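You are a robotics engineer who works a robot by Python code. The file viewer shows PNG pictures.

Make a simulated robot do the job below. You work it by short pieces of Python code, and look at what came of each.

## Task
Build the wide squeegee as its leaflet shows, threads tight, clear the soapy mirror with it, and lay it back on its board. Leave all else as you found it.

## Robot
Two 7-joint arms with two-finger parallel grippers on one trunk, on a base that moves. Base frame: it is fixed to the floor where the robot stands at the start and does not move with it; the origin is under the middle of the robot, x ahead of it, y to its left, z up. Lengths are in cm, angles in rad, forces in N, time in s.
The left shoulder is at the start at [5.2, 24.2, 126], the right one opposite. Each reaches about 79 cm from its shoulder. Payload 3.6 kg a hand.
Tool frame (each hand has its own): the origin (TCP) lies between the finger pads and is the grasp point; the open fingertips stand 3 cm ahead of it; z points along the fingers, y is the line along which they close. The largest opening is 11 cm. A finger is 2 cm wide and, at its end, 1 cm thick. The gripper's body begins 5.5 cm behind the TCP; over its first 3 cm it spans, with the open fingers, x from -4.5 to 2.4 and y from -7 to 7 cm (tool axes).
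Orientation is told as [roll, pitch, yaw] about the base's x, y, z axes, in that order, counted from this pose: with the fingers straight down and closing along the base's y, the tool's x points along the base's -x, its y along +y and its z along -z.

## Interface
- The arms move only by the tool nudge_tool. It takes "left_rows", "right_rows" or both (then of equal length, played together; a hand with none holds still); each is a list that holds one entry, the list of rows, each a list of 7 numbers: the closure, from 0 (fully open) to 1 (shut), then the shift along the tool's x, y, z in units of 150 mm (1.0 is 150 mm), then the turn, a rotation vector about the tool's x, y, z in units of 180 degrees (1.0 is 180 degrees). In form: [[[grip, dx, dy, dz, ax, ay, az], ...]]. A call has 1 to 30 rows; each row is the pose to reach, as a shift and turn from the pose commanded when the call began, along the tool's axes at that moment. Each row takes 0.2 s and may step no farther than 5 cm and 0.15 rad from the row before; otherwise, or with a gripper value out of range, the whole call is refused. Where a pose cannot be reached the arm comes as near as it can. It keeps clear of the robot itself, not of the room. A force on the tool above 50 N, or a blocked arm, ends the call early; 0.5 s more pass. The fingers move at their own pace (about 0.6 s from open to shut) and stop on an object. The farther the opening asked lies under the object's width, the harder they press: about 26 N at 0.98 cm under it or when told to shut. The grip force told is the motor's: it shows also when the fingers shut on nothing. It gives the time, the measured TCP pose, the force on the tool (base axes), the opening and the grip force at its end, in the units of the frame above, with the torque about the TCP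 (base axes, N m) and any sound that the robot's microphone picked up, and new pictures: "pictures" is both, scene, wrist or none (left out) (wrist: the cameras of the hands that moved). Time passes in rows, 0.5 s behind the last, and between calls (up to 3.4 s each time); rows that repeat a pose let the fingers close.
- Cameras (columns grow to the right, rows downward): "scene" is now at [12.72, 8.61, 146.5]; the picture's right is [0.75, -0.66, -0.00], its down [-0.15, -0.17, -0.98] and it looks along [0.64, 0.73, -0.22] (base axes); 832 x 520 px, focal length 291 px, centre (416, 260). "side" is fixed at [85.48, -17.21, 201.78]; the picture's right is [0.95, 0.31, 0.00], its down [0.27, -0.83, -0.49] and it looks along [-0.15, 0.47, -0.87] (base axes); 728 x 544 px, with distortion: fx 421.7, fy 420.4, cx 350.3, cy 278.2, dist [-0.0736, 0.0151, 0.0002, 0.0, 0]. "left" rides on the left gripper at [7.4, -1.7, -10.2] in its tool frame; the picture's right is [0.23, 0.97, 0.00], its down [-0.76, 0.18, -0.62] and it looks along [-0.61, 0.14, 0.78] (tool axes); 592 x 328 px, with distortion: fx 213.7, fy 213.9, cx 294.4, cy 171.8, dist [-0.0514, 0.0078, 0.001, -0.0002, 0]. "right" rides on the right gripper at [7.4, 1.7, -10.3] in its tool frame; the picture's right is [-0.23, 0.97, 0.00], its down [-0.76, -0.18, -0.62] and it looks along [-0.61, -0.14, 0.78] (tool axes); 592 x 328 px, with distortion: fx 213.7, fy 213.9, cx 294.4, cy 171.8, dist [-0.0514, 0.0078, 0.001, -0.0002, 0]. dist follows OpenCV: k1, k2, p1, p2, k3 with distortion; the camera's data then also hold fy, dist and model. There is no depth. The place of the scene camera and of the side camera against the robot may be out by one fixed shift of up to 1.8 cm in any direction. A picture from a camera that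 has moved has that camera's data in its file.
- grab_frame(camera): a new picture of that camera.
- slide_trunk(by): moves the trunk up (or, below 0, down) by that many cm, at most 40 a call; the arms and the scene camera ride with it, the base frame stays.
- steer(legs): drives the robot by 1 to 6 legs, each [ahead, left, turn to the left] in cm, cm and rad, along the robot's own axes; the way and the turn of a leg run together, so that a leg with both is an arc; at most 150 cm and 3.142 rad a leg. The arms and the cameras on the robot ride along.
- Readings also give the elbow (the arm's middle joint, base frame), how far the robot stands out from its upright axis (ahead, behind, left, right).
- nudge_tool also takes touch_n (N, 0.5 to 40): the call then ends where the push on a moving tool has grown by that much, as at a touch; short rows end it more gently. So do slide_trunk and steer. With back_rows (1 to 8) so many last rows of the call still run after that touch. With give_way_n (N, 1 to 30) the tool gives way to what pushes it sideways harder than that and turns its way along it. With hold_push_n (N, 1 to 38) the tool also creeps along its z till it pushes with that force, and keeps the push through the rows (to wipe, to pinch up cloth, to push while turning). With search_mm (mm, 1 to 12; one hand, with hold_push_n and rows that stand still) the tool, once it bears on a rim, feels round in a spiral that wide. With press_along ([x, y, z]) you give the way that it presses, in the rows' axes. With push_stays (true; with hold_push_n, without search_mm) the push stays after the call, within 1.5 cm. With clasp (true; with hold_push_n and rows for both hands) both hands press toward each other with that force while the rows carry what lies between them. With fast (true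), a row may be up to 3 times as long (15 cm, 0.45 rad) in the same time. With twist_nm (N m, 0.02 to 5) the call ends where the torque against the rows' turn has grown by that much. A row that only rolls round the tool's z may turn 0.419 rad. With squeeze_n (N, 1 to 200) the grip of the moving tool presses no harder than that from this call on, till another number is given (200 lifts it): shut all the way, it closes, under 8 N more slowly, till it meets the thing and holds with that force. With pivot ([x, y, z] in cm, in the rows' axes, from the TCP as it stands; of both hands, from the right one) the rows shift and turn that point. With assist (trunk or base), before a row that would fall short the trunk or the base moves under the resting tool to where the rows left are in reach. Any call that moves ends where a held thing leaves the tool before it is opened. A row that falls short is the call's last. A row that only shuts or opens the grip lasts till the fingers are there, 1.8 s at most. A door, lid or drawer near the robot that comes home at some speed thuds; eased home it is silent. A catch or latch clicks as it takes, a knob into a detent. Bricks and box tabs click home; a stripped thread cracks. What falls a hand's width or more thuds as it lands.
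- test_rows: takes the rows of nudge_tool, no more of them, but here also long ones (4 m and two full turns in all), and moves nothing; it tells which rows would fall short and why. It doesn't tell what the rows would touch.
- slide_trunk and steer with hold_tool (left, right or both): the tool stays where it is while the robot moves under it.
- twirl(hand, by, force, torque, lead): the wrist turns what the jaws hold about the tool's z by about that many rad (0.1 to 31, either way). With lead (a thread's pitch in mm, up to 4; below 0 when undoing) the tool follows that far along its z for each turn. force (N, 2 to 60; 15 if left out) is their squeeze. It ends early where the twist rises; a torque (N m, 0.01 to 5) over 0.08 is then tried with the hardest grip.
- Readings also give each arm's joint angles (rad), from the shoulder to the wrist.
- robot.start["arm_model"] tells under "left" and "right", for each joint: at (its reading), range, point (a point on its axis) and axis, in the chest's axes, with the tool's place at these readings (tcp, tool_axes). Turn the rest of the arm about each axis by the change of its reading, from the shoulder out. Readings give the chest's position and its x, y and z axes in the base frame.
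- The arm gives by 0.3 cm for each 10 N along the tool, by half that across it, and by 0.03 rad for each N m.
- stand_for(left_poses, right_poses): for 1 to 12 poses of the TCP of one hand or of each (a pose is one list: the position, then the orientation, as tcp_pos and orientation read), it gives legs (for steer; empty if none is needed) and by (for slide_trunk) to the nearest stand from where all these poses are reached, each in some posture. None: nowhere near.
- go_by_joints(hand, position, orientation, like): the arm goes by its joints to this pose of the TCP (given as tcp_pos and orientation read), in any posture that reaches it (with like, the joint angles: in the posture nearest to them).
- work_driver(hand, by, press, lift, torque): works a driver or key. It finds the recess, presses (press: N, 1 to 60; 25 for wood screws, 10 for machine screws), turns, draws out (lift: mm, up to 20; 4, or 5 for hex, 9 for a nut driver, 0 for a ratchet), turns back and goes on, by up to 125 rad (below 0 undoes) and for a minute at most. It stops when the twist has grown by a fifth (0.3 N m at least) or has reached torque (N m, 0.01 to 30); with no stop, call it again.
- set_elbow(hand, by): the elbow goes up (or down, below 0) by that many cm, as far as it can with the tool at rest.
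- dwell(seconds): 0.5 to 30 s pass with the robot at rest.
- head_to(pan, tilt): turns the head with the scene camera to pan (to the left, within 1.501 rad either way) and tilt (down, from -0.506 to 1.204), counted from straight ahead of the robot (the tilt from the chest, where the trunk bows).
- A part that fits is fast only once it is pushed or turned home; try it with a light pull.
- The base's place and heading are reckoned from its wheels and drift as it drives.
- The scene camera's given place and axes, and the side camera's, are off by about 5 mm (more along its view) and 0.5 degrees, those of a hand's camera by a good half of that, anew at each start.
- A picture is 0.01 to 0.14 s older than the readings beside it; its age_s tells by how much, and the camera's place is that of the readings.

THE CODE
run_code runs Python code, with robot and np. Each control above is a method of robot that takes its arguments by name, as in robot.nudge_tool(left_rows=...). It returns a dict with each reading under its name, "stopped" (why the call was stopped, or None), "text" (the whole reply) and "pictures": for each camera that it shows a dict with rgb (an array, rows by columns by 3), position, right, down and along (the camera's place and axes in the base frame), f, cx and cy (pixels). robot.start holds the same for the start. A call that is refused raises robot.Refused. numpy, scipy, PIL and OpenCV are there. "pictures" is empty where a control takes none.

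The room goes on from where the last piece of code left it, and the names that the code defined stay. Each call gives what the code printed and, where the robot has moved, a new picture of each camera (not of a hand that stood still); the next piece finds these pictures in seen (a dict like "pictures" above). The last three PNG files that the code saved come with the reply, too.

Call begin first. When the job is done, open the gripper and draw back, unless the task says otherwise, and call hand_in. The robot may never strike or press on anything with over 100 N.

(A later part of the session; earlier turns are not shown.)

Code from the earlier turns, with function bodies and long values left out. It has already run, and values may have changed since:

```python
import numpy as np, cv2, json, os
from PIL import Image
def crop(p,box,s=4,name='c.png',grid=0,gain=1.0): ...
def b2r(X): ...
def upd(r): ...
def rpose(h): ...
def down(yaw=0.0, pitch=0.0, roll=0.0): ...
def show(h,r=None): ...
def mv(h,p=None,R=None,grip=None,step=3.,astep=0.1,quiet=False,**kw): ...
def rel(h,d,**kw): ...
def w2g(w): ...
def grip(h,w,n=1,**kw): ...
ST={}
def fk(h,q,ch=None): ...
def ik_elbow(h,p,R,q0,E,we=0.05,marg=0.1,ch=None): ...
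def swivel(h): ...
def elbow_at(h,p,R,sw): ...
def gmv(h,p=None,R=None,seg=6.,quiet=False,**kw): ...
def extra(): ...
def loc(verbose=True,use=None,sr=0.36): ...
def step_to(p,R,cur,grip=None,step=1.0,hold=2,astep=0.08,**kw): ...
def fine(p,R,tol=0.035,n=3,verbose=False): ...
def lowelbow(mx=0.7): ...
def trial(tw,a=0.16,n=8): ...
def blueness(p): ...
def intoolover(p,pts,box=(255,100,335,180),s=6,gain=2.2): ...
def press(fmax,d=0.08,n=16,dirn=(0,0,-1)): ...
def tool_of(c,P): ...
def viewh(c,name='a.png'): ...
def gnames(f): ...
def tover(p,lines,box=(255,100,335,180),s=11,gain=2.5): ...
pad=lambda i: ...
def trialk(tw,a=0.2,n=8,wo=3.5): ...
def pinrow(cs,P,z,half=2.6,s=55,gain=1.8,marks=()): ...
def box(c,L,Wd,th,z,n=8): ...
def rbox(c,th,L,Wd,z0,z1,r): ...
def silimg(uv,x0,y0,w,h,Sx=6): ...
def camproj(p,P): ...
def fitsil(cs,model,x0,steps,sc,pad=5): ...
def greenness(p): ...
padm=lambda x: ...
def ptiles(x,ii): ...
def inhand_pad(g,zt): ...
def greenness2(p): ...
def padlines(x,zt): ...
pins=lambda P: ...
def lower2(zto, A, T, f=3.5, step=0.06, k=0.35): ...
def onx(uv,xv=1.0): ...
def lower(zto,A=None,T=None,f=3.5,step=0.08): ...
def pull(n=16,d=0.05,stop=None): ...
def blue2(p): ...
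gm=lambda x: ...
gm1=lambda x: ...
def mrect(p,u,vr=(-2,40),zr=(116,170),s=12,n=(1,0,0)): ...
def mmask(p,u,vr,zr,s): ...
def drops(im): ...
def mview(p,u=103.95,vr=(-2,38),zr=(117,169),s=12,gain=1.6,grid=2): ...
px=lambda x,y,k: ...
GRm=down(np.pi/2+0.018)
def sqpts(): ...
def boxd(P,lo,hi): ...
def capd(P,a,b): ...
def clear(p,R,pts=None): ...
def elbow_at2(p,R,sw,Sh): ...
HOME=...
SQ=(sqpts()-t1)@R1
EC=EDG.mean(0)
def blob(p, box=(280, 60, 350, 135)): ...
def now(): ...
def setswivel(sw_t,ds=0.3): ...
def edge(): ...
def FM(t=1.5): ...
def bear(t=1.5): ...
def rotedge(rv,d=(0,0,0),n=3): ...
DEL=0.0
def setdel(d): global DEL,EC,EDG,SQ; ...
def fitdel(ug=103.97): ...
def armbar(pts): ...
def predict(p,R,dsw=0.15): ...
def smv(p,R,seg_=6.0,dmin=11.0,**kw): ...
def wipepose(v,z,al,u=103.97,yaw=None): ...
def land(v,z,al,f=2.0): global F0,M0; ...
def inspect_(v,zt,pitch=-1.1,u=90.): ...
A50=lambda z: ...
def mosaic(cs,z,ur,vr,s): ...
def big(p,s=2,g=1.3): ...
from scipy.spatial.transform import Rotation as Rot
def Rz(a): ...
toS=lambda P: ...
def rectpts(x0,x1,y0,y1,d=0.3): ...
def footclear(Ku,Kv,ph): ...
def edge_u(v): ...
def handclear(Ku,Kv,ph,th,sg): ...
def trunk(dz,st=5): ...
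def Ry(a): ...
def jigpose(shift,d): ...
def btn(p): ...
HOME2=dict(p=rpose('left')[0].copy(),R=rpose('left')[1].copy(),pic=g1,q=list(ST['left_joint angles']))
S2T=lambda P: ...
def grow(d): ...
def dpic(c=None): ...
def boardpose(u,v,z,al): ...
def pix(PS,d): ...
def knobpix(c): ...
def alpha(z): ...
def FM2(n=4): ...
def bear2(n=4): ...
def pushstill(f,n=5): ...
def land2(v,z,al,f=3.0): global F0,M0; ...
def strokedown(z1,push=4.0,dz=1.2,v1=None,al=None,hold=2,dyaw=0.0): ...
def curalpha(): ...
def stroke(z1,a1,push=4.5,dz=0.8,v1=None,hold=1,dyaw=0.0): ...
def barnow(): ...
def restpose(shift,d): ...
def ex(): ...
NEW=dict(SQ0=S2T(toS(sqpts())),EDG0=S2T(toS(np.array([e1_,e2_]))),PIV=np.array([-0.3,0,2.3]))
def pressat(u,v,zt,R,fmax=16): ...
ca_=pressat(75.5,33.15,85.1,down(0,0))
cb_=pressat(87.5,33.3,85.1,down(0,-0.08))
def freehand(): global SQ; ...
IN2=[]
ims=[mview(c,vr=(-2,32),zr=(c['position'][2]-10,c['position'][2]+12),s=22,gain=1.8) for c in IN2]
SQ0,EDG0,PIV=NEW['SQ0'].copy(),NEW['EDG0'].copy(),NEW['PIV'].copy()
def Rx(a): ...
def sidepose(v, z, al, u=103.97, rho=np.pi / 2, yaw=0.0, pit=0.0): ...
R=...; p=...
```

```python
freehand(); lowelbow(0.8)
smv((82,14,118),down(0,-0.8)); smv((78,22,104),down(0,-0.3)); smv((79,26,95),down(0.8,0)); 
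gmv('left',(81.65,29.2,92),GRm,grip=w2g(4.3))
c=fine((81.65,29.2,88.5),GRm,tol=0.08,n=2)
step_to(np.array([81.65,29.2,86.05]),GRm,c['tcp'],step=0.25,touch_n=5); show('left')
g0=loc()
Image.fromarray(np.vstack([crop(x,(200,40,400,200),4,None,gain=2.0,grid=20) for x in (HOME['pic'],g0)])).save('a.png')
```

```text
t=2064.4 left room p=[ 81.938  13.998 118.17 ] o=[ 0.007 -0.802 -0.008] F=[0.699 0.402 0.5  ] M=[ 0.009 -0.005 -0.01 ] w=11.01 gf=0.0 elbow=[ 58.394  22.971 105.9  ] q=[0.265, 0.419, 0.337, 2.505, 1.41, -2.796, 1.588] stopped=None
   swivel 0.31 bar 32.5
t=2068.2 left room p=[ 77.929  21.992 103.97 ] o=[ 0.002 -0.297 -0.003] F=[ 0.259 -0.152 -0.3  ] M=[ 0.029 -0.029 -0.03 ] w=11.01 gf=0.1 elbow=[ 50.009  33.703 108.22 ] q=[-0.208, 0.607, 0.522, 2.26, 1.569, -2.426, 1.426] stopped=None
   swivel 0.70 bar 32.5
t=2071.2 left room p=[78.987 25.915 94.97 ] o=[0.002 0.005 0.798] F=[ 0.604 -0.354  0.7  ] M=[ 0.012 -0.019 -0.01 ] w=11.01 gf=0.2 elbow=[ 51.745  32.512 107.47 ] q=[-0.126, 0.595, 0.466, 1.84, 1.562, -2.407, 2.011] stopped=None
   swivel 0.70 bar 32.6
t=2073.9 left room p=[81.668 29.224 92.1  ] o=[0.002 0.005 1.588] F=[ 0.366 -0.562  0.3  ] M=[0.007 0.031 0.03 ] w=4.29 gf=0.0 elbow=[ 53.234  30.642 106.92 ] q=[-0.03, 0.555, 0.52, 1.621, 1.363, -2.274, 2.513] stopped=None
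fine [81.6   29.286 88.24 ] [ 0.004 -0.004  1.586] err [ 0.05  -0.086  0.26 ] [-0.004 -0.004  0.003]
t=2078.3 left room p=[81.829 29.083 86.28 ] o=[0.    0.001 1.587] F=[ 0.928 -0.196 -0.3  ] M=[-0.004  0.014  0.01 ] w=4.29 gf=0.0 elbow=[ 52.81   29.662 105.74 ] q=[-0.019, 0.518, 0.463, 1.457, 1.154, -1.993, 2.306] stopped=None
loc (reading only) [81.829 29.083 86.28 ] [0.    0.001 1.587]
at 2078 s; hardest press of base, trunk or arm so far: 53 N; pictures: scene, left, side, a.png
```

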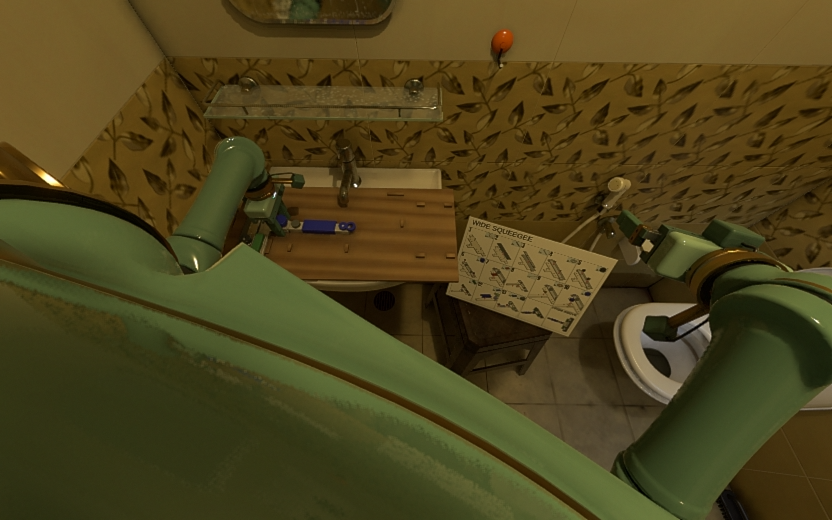

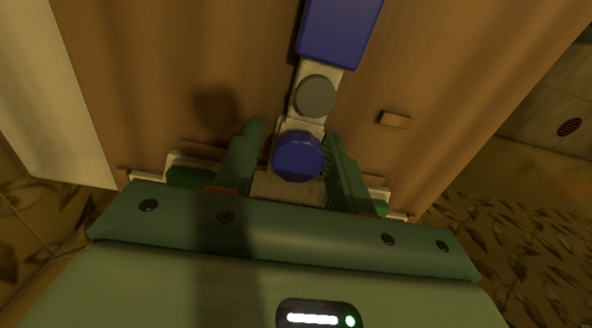

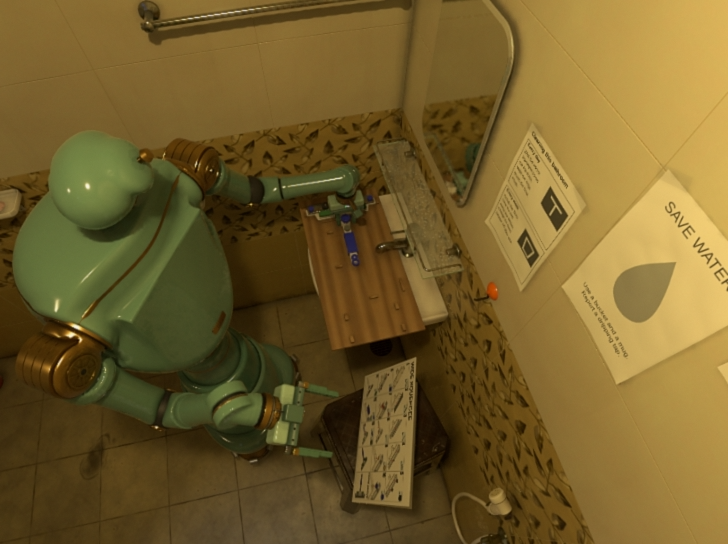

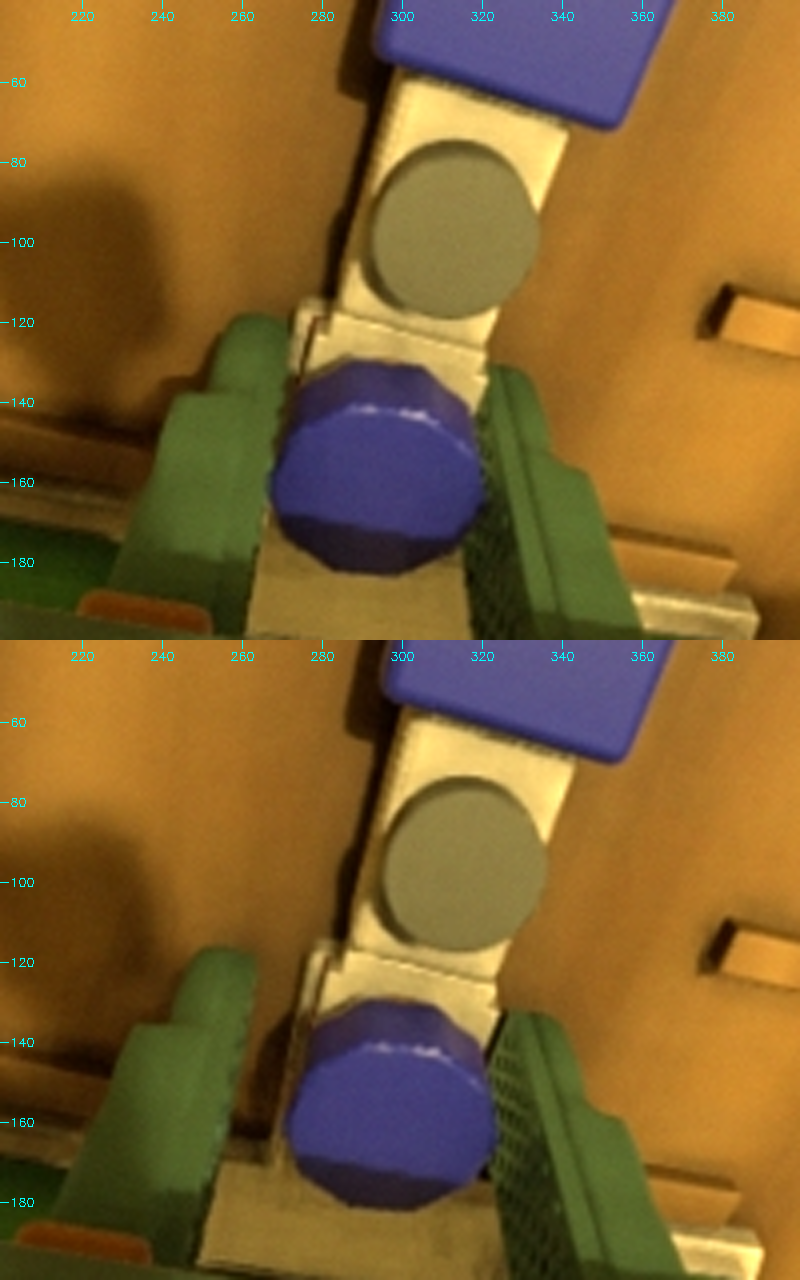

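```python
rel('left',(-0.18,0.08,-0.25),step=0.08,touch_n=5)
grip('left',0,squeeze_n=8); grip('left',0,squeeze_n=200)
pg,Rg=rpose('left')
rel('left',(0,0,1.3),step=0.15); F0,M0=FM2(2)
Rt=Rg@Ry(-0.022)
c=fine(pg+[0,-2.0,1.2],Rt,tol=0.1,n=1)
r=rel('left',(0,0,-1.2),step=0.05,touch_n=3.5)
F,M=FM2(2); print('dF',(F-F0).round(1),'dM',(M-M0).round(2),'lift',(rpose('left')[0]-pg).round(2))
```

```text
t=2079.3 left room p=[81.664 29.376 85.99 ] o=[0.    0.001 1.585] F=[ 0.372 -1.145 -0.5  ] M=[-0.021  0.024 -0.01 ] w=4.29 gf=0.1 elbow=[ 52.65   29.605 106.05 ] q=[-0.026, 0.515, 0.464, 1.454, 1.147, -1.979, 2.295] stopped=None
t=2080.5 left room p=[81.618 29.357 85.99 ] o=[ 0.    -0.001  1.587] F=[-0.244  0.375  0.7  ] M=[-0.035  0.079  0.   ] w=3.15 gf=7.3 elbow=[ 52.873  29.591 105.92 ] q=[-0.026, 0.515, 0.463, 1.454, 1.147, -1.981, 2.297] stopped=None
t=2081.0 left room p=[81.641 29.355 85.99 ] o=[ 0.    -0.001  1.587] F=[-1.074 -0.646  0.8  ] M=[ 0.091 -0.378  0.   ] w=3.13 gf=25.4 elbow=[ 52.894  29.706 105.95 ] q=[-0.026, 0.515, 0.463, 1.454, 1.147, -1.981, 2.297] stopped=None
t=2083.0 left room p=[81.542 29.227 87.21 ] o=[0.    0.001 1.587] F=[ 0.458 -1.196 -2.6  ] M=[-0.063 -0.009  0.04 ] w=3.13 gf=25.5 elbow=[ 52.644  29.852 106.25 ] q=[-0.031, 0.52, 0.478, 1.496, 1.185, -2.042, 2.337] stopped=None
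fine [81.789 27.333 87.21 ] [ 0.001 -0.02   1.587] err [-0.148  0.022 -0.02 ] [ 0.003 -0.001 -0.   ]
t=2089.1 left room p=[81.664 27.418 86.47 ] o=[-0.001 -0.021  1.587] F=[ 0.425  0.33  -1.8  ] M=[-0.009  0.005 -0.03 ] w=3.13 gf=25.7 elbow=[ 52.843  29.005 105.75 ] q=[-0.01, 0.497, 0.428, 1.499, 1.134, -2.03, 2.372] stopped=stopped in row 18 (left hand): the force on the tool changed by as much as was asked; the commanded pose now lies on the row's line, as far along as the tool got
   >> stopped in row 18 (left hand): the force on the tool changed by as much as was asked; the commanded pose now lies on the row's line, as far along as the tool got
dF [-0.4  0.1  1.8] dM [ 0.07 -0.04  0.  ] lift [ 0.02 -1.94  0.48]
at 2090 s; hardest press of base, trunk or arm so far: 53 N; pictures: scene, left, side
```

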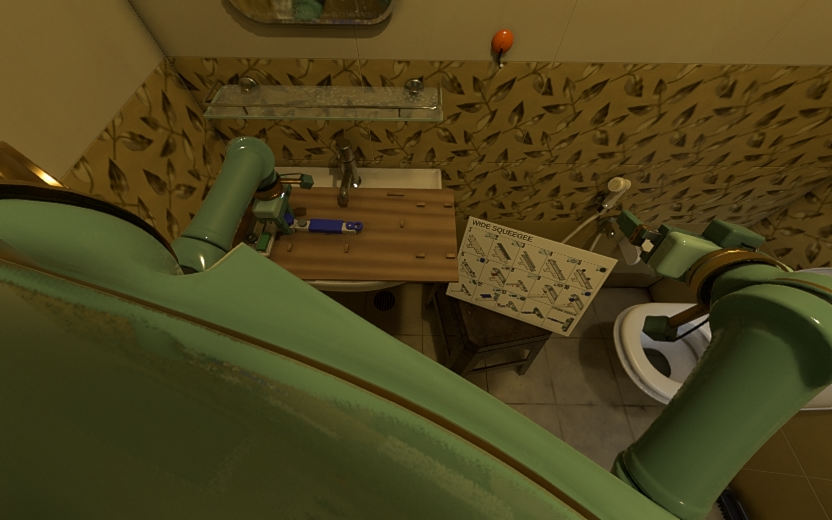

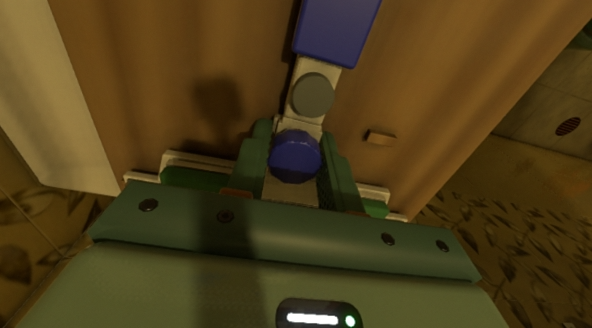

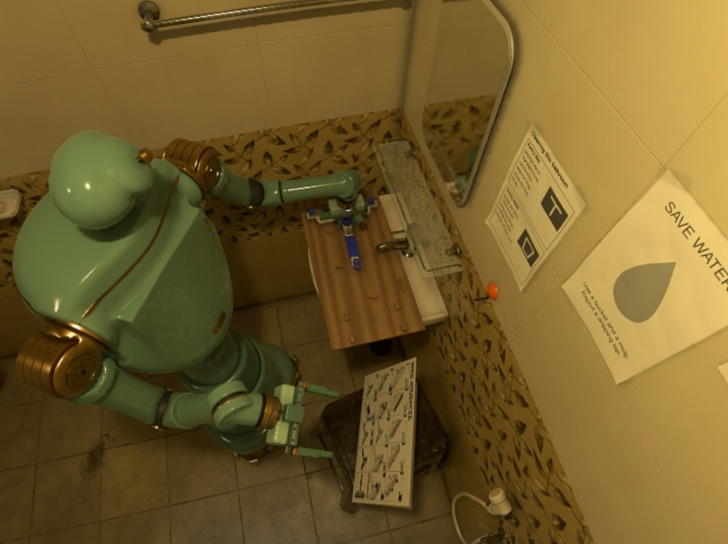

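```python
grip('left',0,squeeze_n=4); grip('left',3.8,n=3)
p0=rpose('left')[0]
mv('left',(p0[0],28.5,86.3),GRm,step=0.2,touch_n=5)
r=rel('left',(0,0,-0.6),step=0.04,touch_n=4)
rel('left',(0,0,0.08),step=0.04,quiet=True); print(FM2(2))
last=None
for i in range(10):
    c=loc(False); k=knobpix(c); print(c['tcp'][0].round(2),k,b2r(ST['left_force']).round(1),extra())
    if k[1]<134.3 and last is not None and abs(k[1]-last)<0.5: break
    if c['tcp'][0][1]>29.75: break
    last=k[1]; rel('left',(0,0.15,0),step=0.05,quiet=True)
Image.fromarray(np.vstack([crop(x,(100,0,440,220),3,None,gain=2.0,grid=20) for x in (HOME2['pic'],c)])).save('a.png')
```

```text
t=2090.7 left room p=[81.692 27.425 86.48 ] o=[ 0.    -0.021  1.591] F=[-0.8   -0.574 -1.3  ] M=[-0.029  0.029  0.01 ] w=3.18 gf=5.4 elbow=[ 52.894  28.756 105.74 ] q=[-0.009, 0.497, 0.428, 1.499, 1.134, -2.03, 2.372] stopped=None
t=2091.7 left room p=[81.674 27.435 86.52 ] o=[ 0.    -0.021  1.591] F=[ 0.705 -0.181  0.5  ] M=[-0.012 -0.04   0.04 ] w=4.0 gf=0.0 elbow=[ 52.642  29.019 105.71 ] q=[-0.01, 0.497, 0.428, 1.501, 1.136, -2.032, 2.374] stopped=None
t=2093.6 left room p=[81.58  28.382 86.22 ] o=[0.002 0.    1.589] F=[ 0.307 -1.455  1.2  ] M=[-0.01  -0.017  0.   ] w=3.8 gf=0.0 elbow=[ 52.615  29.151 106.03 ] q=[-0.019, 0.508, 0.452, 1.477, 1.152, -2.007, 2.334] stopped=None
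t=2096.7 left room p=[81.695 28.419 85.83 ] o=[0.002 0.    1.589] F=[-0.821 -0.214  1.1  ] M=[-0.019 -0.012  0.01 ] w=3.84 gf=0.1 elbow=[ 52.705  29.086 106.   ] q=[-0.016, 0.508, 0.447, 1.461, 1.141, -1.99, 2.32] stopped=stopped in row 13 (left hand): the force on the tool changed by as much as was asked; the commanded pose now lies on the row's line, as far along as the tool got
   >> stopped in row 13 (left hand): the force on the tool changed by as much as was asked; the commanded pose now lies on the row's line, as far along as the tool got
(array([ 0.353, -0.091,  0.25 ]), array([-0.003, -0.004,  0.01 ]))
[81.75 28.4  85.94] [300.3, 148.9, 2459] [ 0.7  0.3 -0.3] 
[81.68 28.58 85.96] [299.1, 146.8, 2523] [ 0.1 -0.6  0.7] 
[81.61 28.68 86.03] [299.3, 144.6, 2554] [-0.  -0.7 -0.5] 
[81.72 29.05 85.94] [301.7, 142.1, 2601] [ 0.1 -1.   1.4] 
[81.73 29.08 86.05] [301.1, 140.1, 2621] [-0.6 -0.5  0.1] 
[81.6  29.29 85.93] [300.6, 136.6, 2672] [-0.2 -0.3  0.6] 
[81.59 29.2  85.91] [302.2, 136.1, 2716] [-0.  -0.7 -0.7] 
[81.64 29.46 85.89] [303.7, 133.8, 2750] [-0.6 -1.8  0. ] 
[81.44 29.63 86.08] [302.6, 133.6, 2752] [-0.5 -0.8  1.1]
at 2106 s; hardest press of base, trunk or arm so far: 53 N; pictures: scene, left, side, a.png
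```

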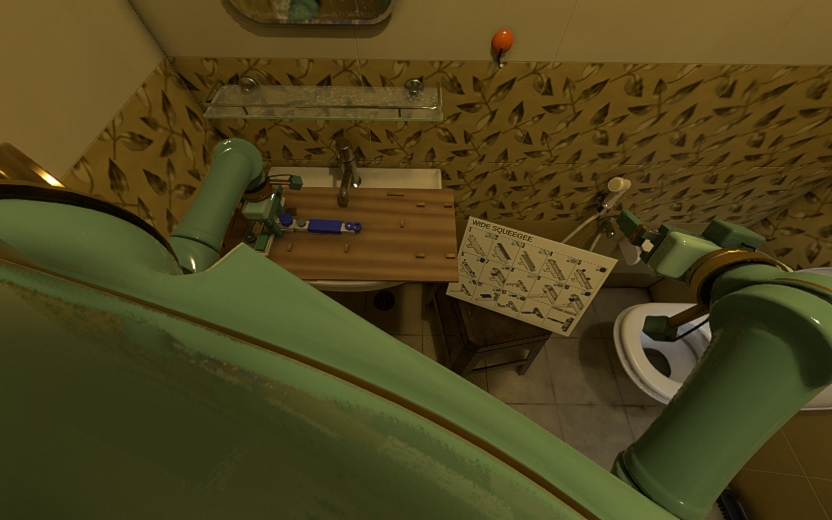

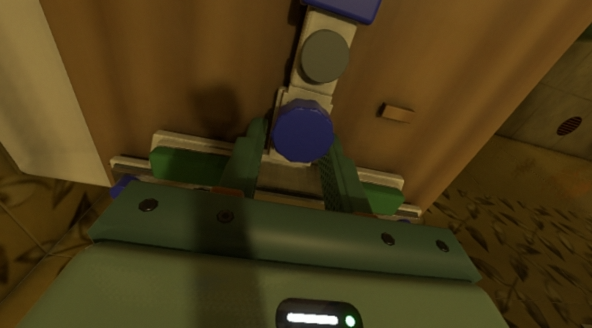

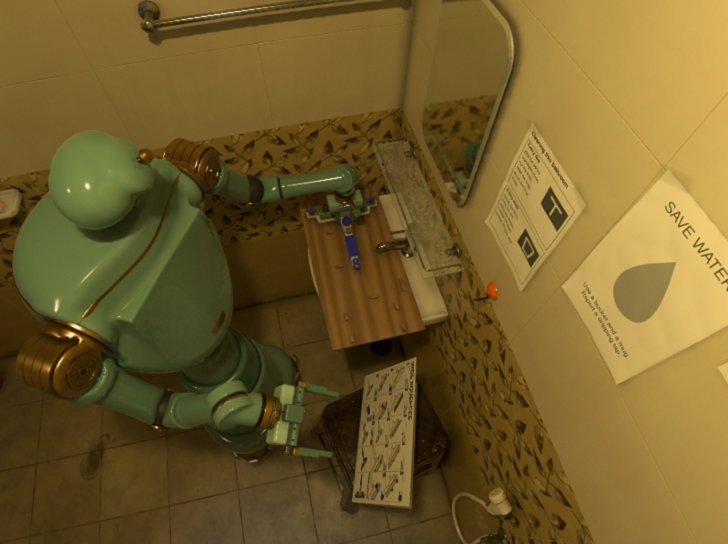

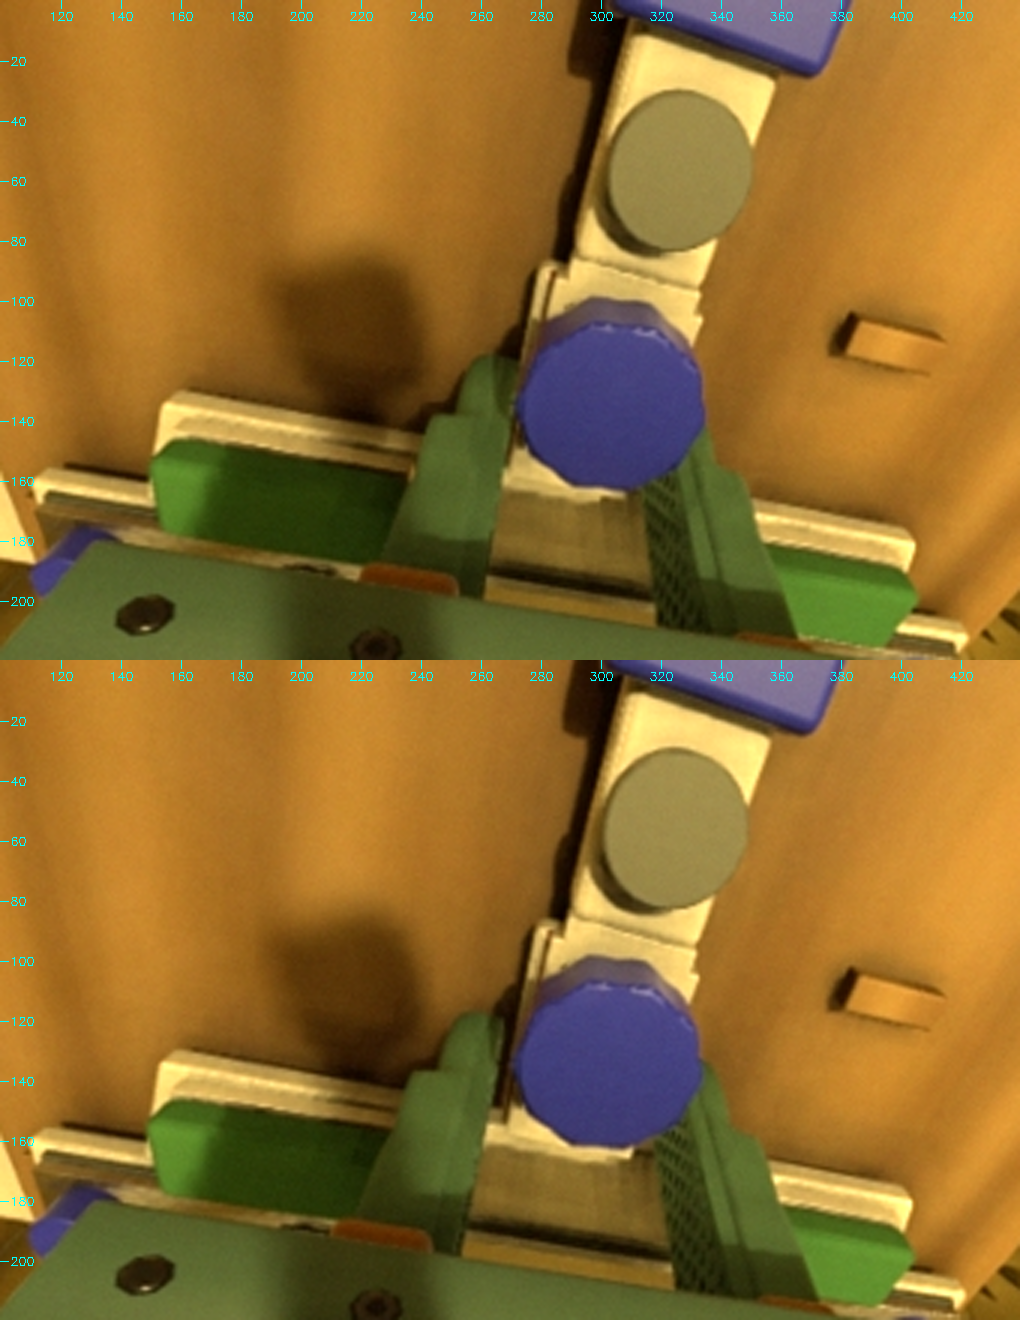

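```python
_upd0=upd; SOUNDS=[]
def upd(r):
    for l in r['text'].splitlines():
        if l.startswith('heard') or 'leant' in l: SOUNDS.append((r.get('t'),l)); print('!!',l)
    return _upd0(r)
grip('left',0,squeeze_n=10); grip('left',0,squeeze_n=200); g1=loc(False); print(knobpix(g1))
HOME2=dict(p=rpose('left')[0].copy(),R=rpose('left')[1].copy(),pic=g1,q=list(ST['left_joint angles']))
rel('left',(0,0,2.5),step=0.3); setdel(0.025)
WP=[((77,26,97),GRm),((78,22,109),Ry(-0.45)@GRm),((84,20,121),Ry(-0.85)@GRm),((88,17,129),Rz(-0.3)@Ry(-1.3)@GRm),sidepose(18,130,np.radians(38),u=100)]
q=np.array(ST['left_joint angles']); pp,RR=rpose('left')
for p,R in WP:
    p=np.array(p,float)
    for f in (0.5,1.0):
        pi=pp+(p-pp)*f; Ri=RR@Rot.from_rotvec(Rot.from_matrix(RR.T@R).as_rotvec()*f).as_matrix()
        q,e=ik_elbow('left',pi,Ri,q,elbow_at('left',pi,Ri,0.65),marg=0.02); pts=fk('left',q)[2]; c=clear(pi,Ri,pts)
        print(pi.round(1),q.round(2),'e %.2f'%e,'elb',pts[3].round(0),{k:c[k] for k in ('shelf','tap','glass','lwall','upper','fore')})
    pp,RR=p,R
```

```text
t=2106.9 left room p=[81.463 29.645 86.03 ] o=[0.002 0.    1.589] F=[-0.815 -0.797  1.5  ] M=[-0.036 -0.002 -0.04 ] w=3.15 gf=10.2 elbow=[ 52.635  29.521 106.25 ] q=[-0.03, 0.522, 0.468, 1.445, 1.15, -1.977, 2.29] stopped=None
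t=2107.2 left room p=[81.463 29.645 86.03 ] o=[0.002 0.    1.589] F=[-2.115  0.544  0.5  ] M=[-0.026  0.015  0.02 ] w=3.15 gf=25.4 elbow=[ 52.635  29.521 106.25 ] q=[-0.03, 0.522, 0.468, 1.447, 1.15, -1.977, 2.292] stopped=None
[303.7, 134.5, 2771]
t=2109.3 left room p=[81.63  29.871 88.38 ] o=[0.002 0.    1.589] F=[-0.812  0.592 -3.   ] M=[ 0.045 -0.003  0.03 ] w=3.14 gf=24.8 elbow=[ 52.362  29.867 106.52 ] q=[-0.037, 0.536, 0.494, 1.522, 1.225, -2.093, 2.37] stopped=None
[79.3 27.9 92.7] [-0.12  0.55  0.51  1.76  1.43 -2.32  2.63] e 0.00 elb [ 51.  32. 107.] {'shelf': 6.7, 'tap': 7.7, 'glass': 12.5, 'lwall': 13.1, 'upper': 13.6, 'fore': 10.0}
[77. 26. 97.] [-0.16  0.55  0.54  1.96  1.7  -2.6   2.95] e 0.00 elb [ 50.  32. 107.] {'shelf': 8.6, 'tap': 11.3, 'glass': 14.8, 'lwall': 15.0, 'upper': 9.9, 'fore': 7.5}
[ 77.5  24.  103. ] [-0.51  0.93  0.55  2.2   1.57 -1.97  2.95] e 0.31 elb [ 51.  42. 117.] {'shelf': 3.7, 'tap': 13.7, 'glass': 14.0, 'lwall': 17.0, 'upper': 17.5, 'fore': 12.5}
[ 78.  22. 109.] [-0.09  0.43  0.66  2.41  1.57 -2.61  2.95] e 0.87 elb [ 50.  29. 105.] {'shelf': 4.9, 'tap': 17.2, 'glass': 13.8, 'lwall': 19.0, 'upper': 9.6, 'fore': 6.7}
[ 81.  21. 115.] [ 0.17  0.35  0.66  2.45  1.56 -2.81  2.95] e 0.66 elb [ 55.  23. 104.] {'shelf': 10.1, 'tap': 20.4, 'glass': 11.6, 'lwall': 20.0, 'upper': 9.0, 'fore': 6.0}
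[ 84.  20. 121.] [ 0.3   0.47  0.58  2.44  1.48 -2.71  2.95] e 0.00 elb [ 60.  25. 107.] {'shelf': 12.2, 'tap': 22.5, 'glass': 9.9, 'lwall': 21.0, 'upper': 9.6, 'fore': 7.0}
[ 86.   18.5 125. ] [ 0.02  0.8   0.62  2.44  1.23 -1.92  2.71] e 0.00 elb [ 57.  35. 112.] {'shelf': 11.2, 'tap': 21.7, 'glass': 9.0, 'lwall': 22.7, 'upper': 18.5, 'fore': 12.9}
[ 88.  17. 129.] [-0.    0.81  0.66  2.4   1.11 -1.52  2.43] e 0.00 elb [ 57.  36. 112.] {'shelf': 9.0, 'tap': 22.7, 'glass': 8.5, 'lwall': 24.3, 'upper': 24.8, 'fore': 12.9}
[ 90.4  15.1 129.5] [-0.01  0.79  0.64  2.26  1.16 -1.15  2.08] e 0.00 elb [ 57.  35. 112.] {'shelf': 8.1, 'tap': 22.2, 'glass': 6.7, 'lwall': 24.5, 'upper': 30.7, 'fore': 12.9}
[ 92.9  13.1 130. ] [ 0.05  0.8   0.57  2.08  1.4  -0.87  1.64] e 0.00 elb [ 58.  35. 112.] {'shelf': 8.2, 'tap': 22.5, 'glass': 5.1, 'lwall': 25.3, 'upper': 33.6, 'fore': 12.9}
at 2109 s; hardest press of base, trunk or arm so far: 53 N; pictures: scene, left, side
```

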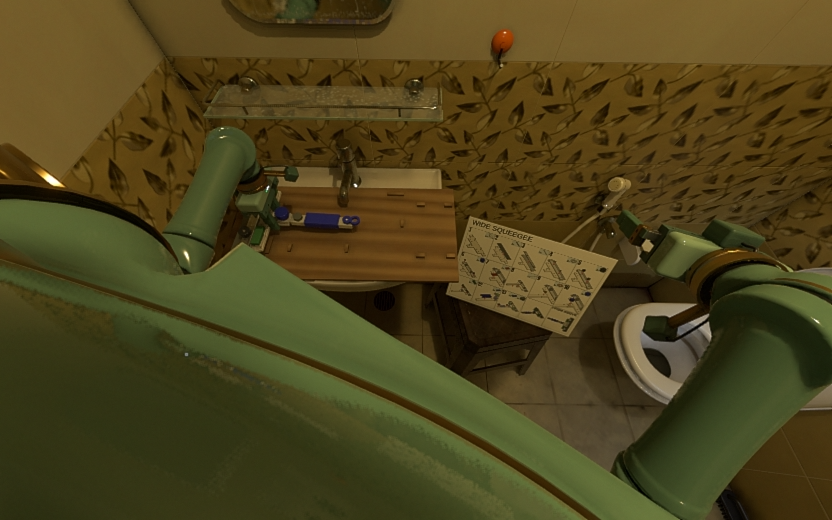

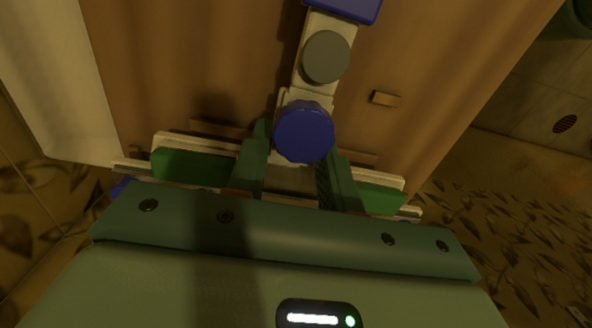

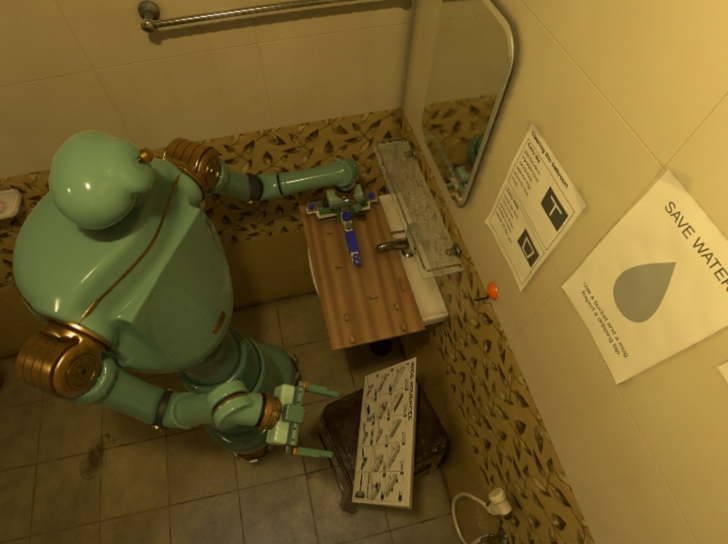

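```python
def checkpath(WP,sw=0.65):
    q=np.array(ST['left_joint angles']); pp,RR=rpose('left')
    for p,R in WP:
        p=np.array(p,float)
        for f in (0.5,1.0):
            pi=pp+(p-pp)*f; Ri=RR@Rot.from_rotvec(Rot.from_matrix(RR.T@R).as_rotvec()*f).as_matrix()
            q,e=ik_elbow('left',pi,Ri,q,elbow_at('left',pi,Ri,sw),marg=0.02); pts=fk('left',q)[2]; c=clear(pi,Ri,pts)
            print(pi.round(1),q.round(2),'e %.2f'%e,'elb',pts[3].round(0),'low %.1f'%(pi+SQ@Ri.T)[:,2].min(),{k:c[k] for k in ('shelf','tap','glass','lwall','upper','fore')})
        pp,RR=p,R
WP=[((79,26,93),GRm),((77,20,97),down(0.6)),((80,14,108),down(0.3,-0.4)),((86,13,121),down(0.1,-0.75)),sidepose(16,131,np.radians(42),u=98,rho=0.8),sidepose(18,130,np.radians(38),u=100)]
checkpath(WP,0.75)
```

```text
[80.3 27.9 90.7] [-0.13  0.61  0.43  1.67  1.37 -2.14  2.56] e 0.00 elb [ 52.  33. 108.] low 87.3 {'shelf': 6.2, 'tap': 6.6, 'glass': 11.5, 'lwall': 13.1, 'upper': 15.8, 'fore': 11.6}
[79. 26. 93.] [-0.15  0.61  0.42  1.8   1.47 -2.26  2.72] e 0.00 elb [ 51.  33. 108.] low 89.7 {'shelf': 7.0, 'tap': 8.0, 'glass': 12.8, 'lwall': 15.0, 'upper': 13.7, 'fore': 10.4}
[78. 23. 95.] [-0.14  0.62  0.37  1.91  1.58 -2.38  2.42] e 0.00 elb [ 52.  33. 108.] low 91.7 {'shelf': 6.7, 'tap': 5.8, 'glass': 12.2, 'lwall': 13.7, 'upper': 13.9, 'fore': 10.2}
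[77. 20. 97.] [-0.12  0.64  0.31  2.01  1.7  -2.5   2.14] e 0.00 elb [ 52.  33. 108.] low 93.7 {'shelf': 8.3, 'tap': 2.0, 'glass': 14.9, 'lwall': 15.0, 'upper': 15.9, 'fore': 11.0}
[ 78.5  17.  102.5] [-0.02  0.69  0.2   2.18  1.72 -2.65  2.26] e 0.00 elb [ 55.  33. 109.] low 95.0 {'shelf': 3.7, 'tap': 7.9, 'glass': 14.1, 'lwall': 18.0, 'upper': 14.8, 'fore': 10.3}
[ 80.  14. 108.] [ 0.13  0.76  0.06  2.3   1.78 -2.81  2.38] e 0.00 elb [ 59.  32. 110.] low 96.6 {'shelf': 2.1, 'tap': 14.4, 'glass': 13.8, 'lwall': 21.6, 'upper': 14.0, 'fore': 9.7}
[ 83.   13.5 114.5] [ 0.28  0.84  0.04  2.33  1.78 -2.81  2.29] e 0.00 elb [ 62.  32. 113.] low 100.1 {'shelf': 6.9, 'tap': 18.9, 'glass': 12.0, 'lwall': 22.4, 'upper': 15.0, 'fore': 10.0}
[ 86.  13. 121.] [ 0.44  0.85  0.04  2.32  1.67 -2.75  2.07] e 0.00 elb [ 65.  31. 115.] low 104.0 {'shelf': 11.2, 'tap': 20.8, 'glass': 10.4, 'lwall': 23.5, 'upper': 12.9, 'fore': 10.5}
[ 88.3  12.9 124.5] [ 0.33  0.95  0.28  2.25  1.52 -2.09  1.77] e 0.00 elb [ 63.  34. 117.] low 107.7 {'shelf': 11.6, 'tap': 21.9, 'glass': 8.7, 'lwall': 23.0, 'upper': 21.2, 'fore': 12.9}
[ 90.6  12.9 128. ] [ 0.19  0.99  0.47  2.15  1.51 -1.58  1.63] e 0.00 elb [ 61.  36. 117.] low 113.9 {'shelf': 10.9, 'tap': 25.3, 'glass': 7.2, 'lwall': 23.5, 'upper': 26.9, 'fore': 12.9}
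[ 91.7  13.  129. ] [ 0.05  0.93  0.57  2.11  1.46 -1.17  1.62] e 0.00 elb [ 59.  37. 115.] low 117.7 {'shelf': 9.2, 'tap': 22.9, 'glass': 6.1, 'lwall': 23.4, 'upper': 31.4, 'fore': 12.9}
[ 92.9  13.1 130. ] [-0.02  0.87  0.56  2.08  1.38 -0.78  1.67] e 0.00 elb [ 57.  37. 113.] low 117.5 {'shelf': 8.2, 'tap': 22.5, 'glass': 5.1, 'lwall': 25.3, 'upper': 33.8, 'fore': 12.9}
at 2109 s; hardest press of base, trunk or arm so far: 53 N; pictures: none, as the robot has not moved
```

```python
WP=[((78,26,93),GRm),((75,21,98),down(0.6,-0.05)),((77,20,104),down(0.1,-0.45)),((80,19,113),down(0.0,-0.7)),((86,17,123),down(0.0,-0.9)),sidepose(17,131,np.radians(42),u=98,rho=0.8),sidepose(18,130,np.radians(38),u=100)]
checkpath(WP,0.7)
```

```text
[79.8 27.9 90.7] [-0.12  0.57  0.46  1.69  1.36 -2.18  2.55] e 0.00 elb [ 51.  32. 107.] low 87.3 {'shelf': 6.7, 'tap': 7.1, 'glass': 12.0, 'lwall': 13.1, 'upper': 15.4, 'fore': 11.3}
[78. 26. 93.] [-0.16  0.56  0.46  1.84  1.47 -2.32  2.73] e 0.00 elb [ 50.  32. 107.] low 89.7 {'shelf': 8.0, 'tap': 8.9, 'glass': 13.8, 'lwall': 15.0, 'upper': 13.2, 'fore': 9.9}
[76.5 23.5 95.5] [-0.18  0.56  0.43  1.99  1.57 -2.46  2.45] e 0.00 elb [ 50.  33. 107.] low 91.6 {'shelf': 8.4, 'tap': 6.9, 'glass': 13.6, 'lwall': 13.1, 'upper': 13.3, 'fore': 9.8}
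[75. 21. 98.] [-0.18  0.57  0.39  2.13  1.71 -2.62  2.19] e 0.00 elb [ 50.  33. 107.] low 93.6 {'shelf': 8.8, 'tap': 4.3, 'glass': 16.8, 'lwall': 13.9, 'upper': 15.4, 'fore': 10.6}
[ 76.   20.5 101. ] [-0.22  0.57  0.4   2.27  1.49 -2.48  1.86] e 0.00 elb [ 49.  33. 107.] low 92.4 {'shelf': 6.5, 'tap': 7.9, 'glass': 17.4, 'lwall': 14.8, 'upper': 15.4, 'fore': 11.8}
[ 77.  20. 104.] [-0.27  0.55  0.44  2.39  1.27 -2.27  1.47] e 0.00 elb [ 48.  34. 107.] low 91.7 {'shelf': 6.4, 'tap': 12.6, 'glass': 19.0, 'lwall': 16.4, 'upper': 14.1, 'fore': 12.5}
[ 78.5  19.5 108.5] [-0.22  0.61  0.48  2.46  1.3  -2.27  1.46] e 0.00 elb [ 50.  34. 108.] low 94.1 {'shelf': 6.9, 'tap': 16.6, 'glass': 18.2, 'lwall': 17.2, 'upper': 13.8, 'fore': 12.4}
[ 80.  19. 113.] [-0.37  0.96  0.53  2.46  1.3  -1.97  1.55] e 0.92 elb [ 53.  41. 116.] low 96.7 {'shelf': 9.7, 'tap': 19.2, 'glass': 17.5, 'lwall': 18.0, 'upper': 21.2, 'fore': 12.1}
[ 83.  18. 118.] [-0.02  0.81  0.45  2.46  1.37 -2.28  1.53] e 0.08 elb [ 57.  35. 112.] low 100.4 {'shelf': 11.1, 'tap': 20.3, 'glass': 14.7, 'lwall': 19.0, 'upper': 14.5, 'fore': 12.5}
[ 86.  17. 123.] [ 0.2   0.85  0.36  2.4   1.38 -2.34  1.55] e 0.00 elb [ 61.  34. 113.] low 104.2 {'shelf': 12.1, 'tap': 19.6, 'glass': 12.0, 'lwall': 20.0, 'upper': 13.5, 'fore': 12.1}
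[ 88.3  15.4 125.5] [ 0.21  0.93  0.46  2.27  1.48 -1.99  1.59] e 0.00 elb [ 61.  35. 115.] low 107.7 {'shelf': 12.2, 'tap': 20.7, 'glass': 9.5, 'lwall': 20.7, 'upper': 20.9, 'fore': 12.9}
[ 90.6  13.9 128. ] [ 0.19  0.96  0.51  2.14  1.54 -1.62  1.6 ] e 0.00 elb [ 61.  36. 116.] low 113.9 {'shelf': 10.9, 'tap': 25.5, 'glass': 7.2, 'lwall': 22.5, 'upper': 26.4, 'fore': 12.9}
[ 91.7  13.5 129. ] [ 0.07  0.9   0.58  2.11  1.48 -1.21  1.6 ] e 0.00 elb [ 59.  36. 114.] low 117.7 {'shelf': 9.2, 'tap': 22.9, 'glass': 6.1, 'lwall': 22.9, 'upper': 30.9, 'fore': 12.9}
[ 92.9  13.1 130. ] [ 0.02  0.83  0.56  2.08  1.39 -0.83  1.65] e 0.00 elb [ 58.  36. 113.] low 117.5 {'shelf': 8.2, 'tap': 22.5, 'glass': 5.1, 'lwall': 25.3, 'upper': 33.7, 'fore': 12.9}
at 2109 s; hardest press of base, trunk or arm so far: 53 N; pictures: none, as the robot has not moved
```

```python
WP=[((78,26,93),GRm),((75.5,21,98),down(0.6,-0.05)),((79,20,104),down(0.1,-0.45)),((83,19,113),down(0.0,-0.7)),((87,17,123),down(0.0,-0.9)),sidepose(17,131,np.radians(42),u=98,rho=0.8),sidepose(18,130,np.radians(38),u=100)]
for p,R in WP: smv(p,R); print(now())
print(knobpix(loc(False)))
```

```text
t=2111.3 left room p=[77.743 26.006 92.92 ] o=[ 0.005 -0.001  1.58 ] F=[ 0.872  0.301 -3.4  ] M=[0.001 0.022 0.03 ] w=3.14 gf=25.6 elbow=[ 50.087  30.829 106.24 ] q=[-0.138, 0.504, 0.496, 1.841, 1.452, -2.379, 2.705] stopped=None
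   swivel 0.63 bar 32.5
{'shelf': 8.2, 'tap': 9.3, 'lwall': 15.1, 'bar': 47.5, 'glass': 14.0, 'upper': 12.7, 'fore': 9.4, 'elb_v': 31.0, 'elb_bar': 39.9}
t=2114.9 left room p=[75.67  20.985 98.02 ] o=[-0.002 -0.05   0.598] F=[ 0.051  0.086 -3.4  ] M=[ 0.014  0.004 -0.01 ] w=3.14 gf=24.9 elbow=[ 51.115  35.651 109.69 ] q=[-0.225, 0.709, 0.325, 2.098, 1.658, -2.396, 2.135] stopped=None
   swivel 0.87 bar 32.2
{'shelf': 8.3, 'tap': 3.7, 'lwall': 13.9, 'bar': 42.9, 'glass': 16.1, 'upper': 16.1, 'fore': 11.3, 'elb_v': 35.6, 'elb_bar': 35.1}
t=2118.1 left room p=[ 78.956  19.987 104.15 ] o=[ 0.001 -0.449  0.099] F=[-0.375 -0.244 -3.1  ] M=[ 0.004 -0.014  0.01 ] w=3.14 gf=25.0 elbow=[ 49.727  33.578 107.4  ] q=[-0.211, 0.588, 0.421, 2.323, 1.271, -2.25, 1.459] stopped=None
   swivel 0.70 bar 32.5
{'shelf': 4.4, 'tap': 11.7, 'lwall': 16.4, 'bar': 37.6, 'glass': 17.0, 'upper': 14.2, 'fore': 12.5, 'elb_v': 33.5, 'elb_bar': 37.8}
t=2120.3 left room p=[ 82.992  19.002 113.02 ] o=[ 0.    -0.699  0.009] F=[-0.137 -0.036 -3.6  ] M=[-0.009  0.063 -0.03 ] w=3.14 gf=25.0 elbow=[ 53.566  33.879 109.26 ] q=[-0.08, 0.688, 0.468, 2.396, 1.278, -2.218, 1.388] stopped=None
   swivel 0.68 bar 32.5
{'shelf': 7.7, 'tap': 17.6, 'lwall': 17.9, 'bar': 30.9, 'glass': 14.4, 'upper': 14.1, 'fore': 12.7, 'elb_v': 33.9, 'elb_bar': 36.0}
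t=2122.8 left room p=[ 87.177  17.164 123.29 ] o=[-0.003 -0.898 -0.   ] F=[-0.193  0.461 -3.4  ] M=[-0.024  0.037  0.03 ] w=3.14 gf=25.2 elbow=[ 61.106  33.969 114.49 ] q=[0.209, 0.878, 0.349, 2.363, 1.347, -2.272, 1.508] stopped=None
   swivel 0.72 bar 29.6
{'shelf': 11.3, 'tap': 18.9, 'lwall': 19.8, 'bar': 25.1, 'glass': 10.8, 'upper': 14.5, 'fore': 12.6, 'elb_v': 34.2, 'elb_bar': 31.0}
t=2126.5 left room p=[ 90.478  13.955 128.07 ] o=[-0.985 -0.528  0.65 ] F=[ 0.   0.  -4.3] M=[0.02  0.035 0.   ] w=3.14 gf=24.8 elbow=[ 64.203  27.229 111.38 ] q=[0.445, 0.642, 0.562, 2.145, 1.587, -2.061, 1.59] stopped=None
   swivel 0.27 bar 23.5
{'shelf': 11.0, 'tap': 25.6, 'lwall': 22.4, 'bar': 25.4, 'glass': 7.3, 'upper': 19.3, 'fore': 12.9, 'elb_v': 27.1, 'elb_bar': 35.9}
t=2129.9 left room p=[ 92.796  13.026 129.92 ] o=[-1.57  -0.005  0.882] F=[-0.208  0.238 -3.3  ] M=[0.056 0.037 0.   ] w=3.14 gf=25.5 elbow=[ 62.329  15.96  107.29 ] q=[0.543, 0.243, 0.796, 2.077, 1.484, -1.693, 1.52] stopped=None
   swivel -0.19 bar 27.2
{'shelf': 8.1, 'tap': 22.4, 'lwall': 25.3, 'bar': 23.5, 'glass': 5.2, 'upper': 25.5, 'fore': 12.9, 'elb_v': 16.0, 'elb_bar': 44.7}
[302.3, 131.1, 2976]
at 2130 s; hardest press of base, trunk or arm so far: 53 N; pictures: scene, left, side
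```

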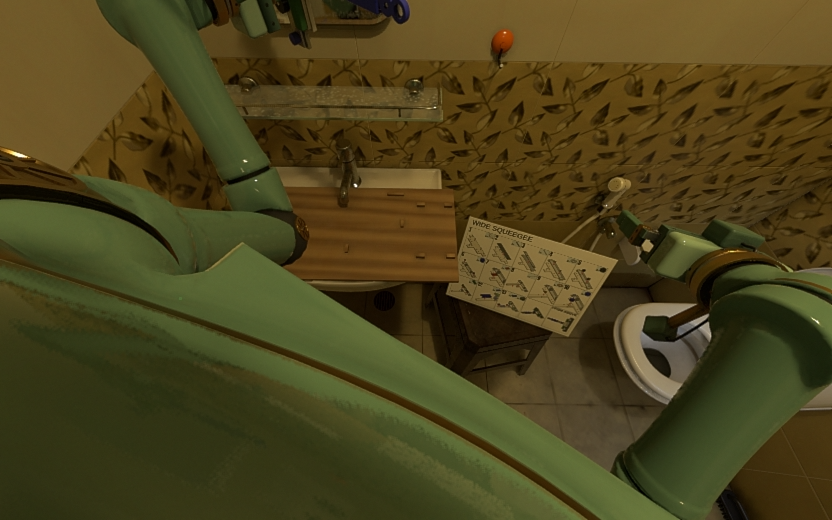

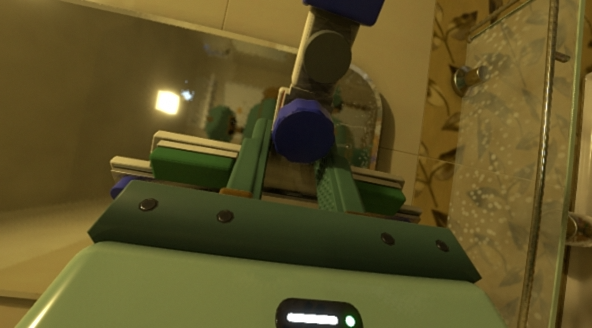

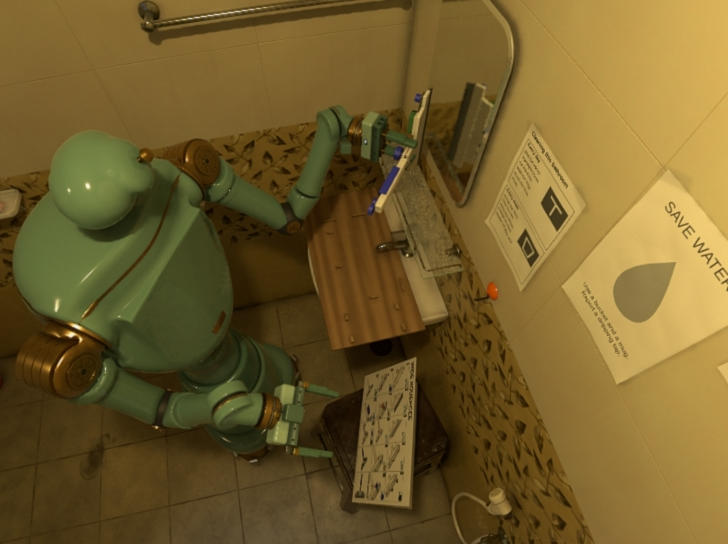

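```python
def bear3(n=4):
    F,M=FM2(n); dF=F-F0; dM=M-M0; p,R=rpose('left'); rc=R@EC; dMc=dM-np.cross(rc/100,dF*[1,1,0])
    off=dMc[1]/dF[0]*100 if abs(dF[0])>0.8 else np.nan
    Mp=dM-np.cross(R@PIV/100,dF)
    print('dF',dF.round(1),'Mpinch',Mp.round(2),'bears at z offset %.1f'%off,'edge',edge().round(2).tolist()); return dF,dM,off
def land3(v,z,al,pit=0.0,f=3.0):
    global F0,M0
    p,R=sidepose(v,z,al,u=101.8,pit=pit); smv(p,R)
    p,R=sidepose(v,z,al,u=103.2,pit=pit); mv('left',p,R,step=0.5,touch_n=4,quiet=True)
    F0,M0=FM2(4)
    r=rel('left',(1.8,0,0),step=0.07,touch_n=f,quiet=True); print('touch',bool(r['stopped']),edge().round(2).tolist())
    return bool(r['stopped'])
upd(robot.head_to(pan=0.7,tilt=0.3))
ok=land3(23,130,np.radians(38))
if ok:
    pushstill(4.3); bear3(); print(knobpix(loc(False)),now(),'sw',swivel('left'))
```

```text
t=2132.7 left room p=[ 94.572  18.371 130.04 ] o=[-1.574  0.     0.886] F=[-0.684 -0.179 -2.9  ] M=[0.029 0.029 0.01 ] w=3.14 gf=24.9 elbow=[ 63.815  19.702 108.95 ] q=[0.55, 0.365, 0.88, 1.937, 1.6, -1.702, 1.468] stopped=None
   swivel -0.17 bar 24.0
touch True [[103.96, 22.83, 118.03], [103.97, 22.88, 141.9]]
dF [-4.9 -1.6 -1.6] Mpinch [-0.04 -0.14  0.25] bears at z offset 2.1 edge [[103.93, 22.85, 118.07], [103.87, 22.93, 141.94]]
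[302.5, 130.8, 2994] {'shelf': 7.5, 'tap': 22.6, 'lwall': 20.4, 'bar': 19.7, 'glass': 1.2, 'upper': 24.7, 'fore': 12.8, 'elb_v': 18.8, 'elb_bar': 41.4} sw -0.19867211498984158
at 2143 s; hardest press of base, trunk or arm so far: 53 N; pictures: scene, left, side
```

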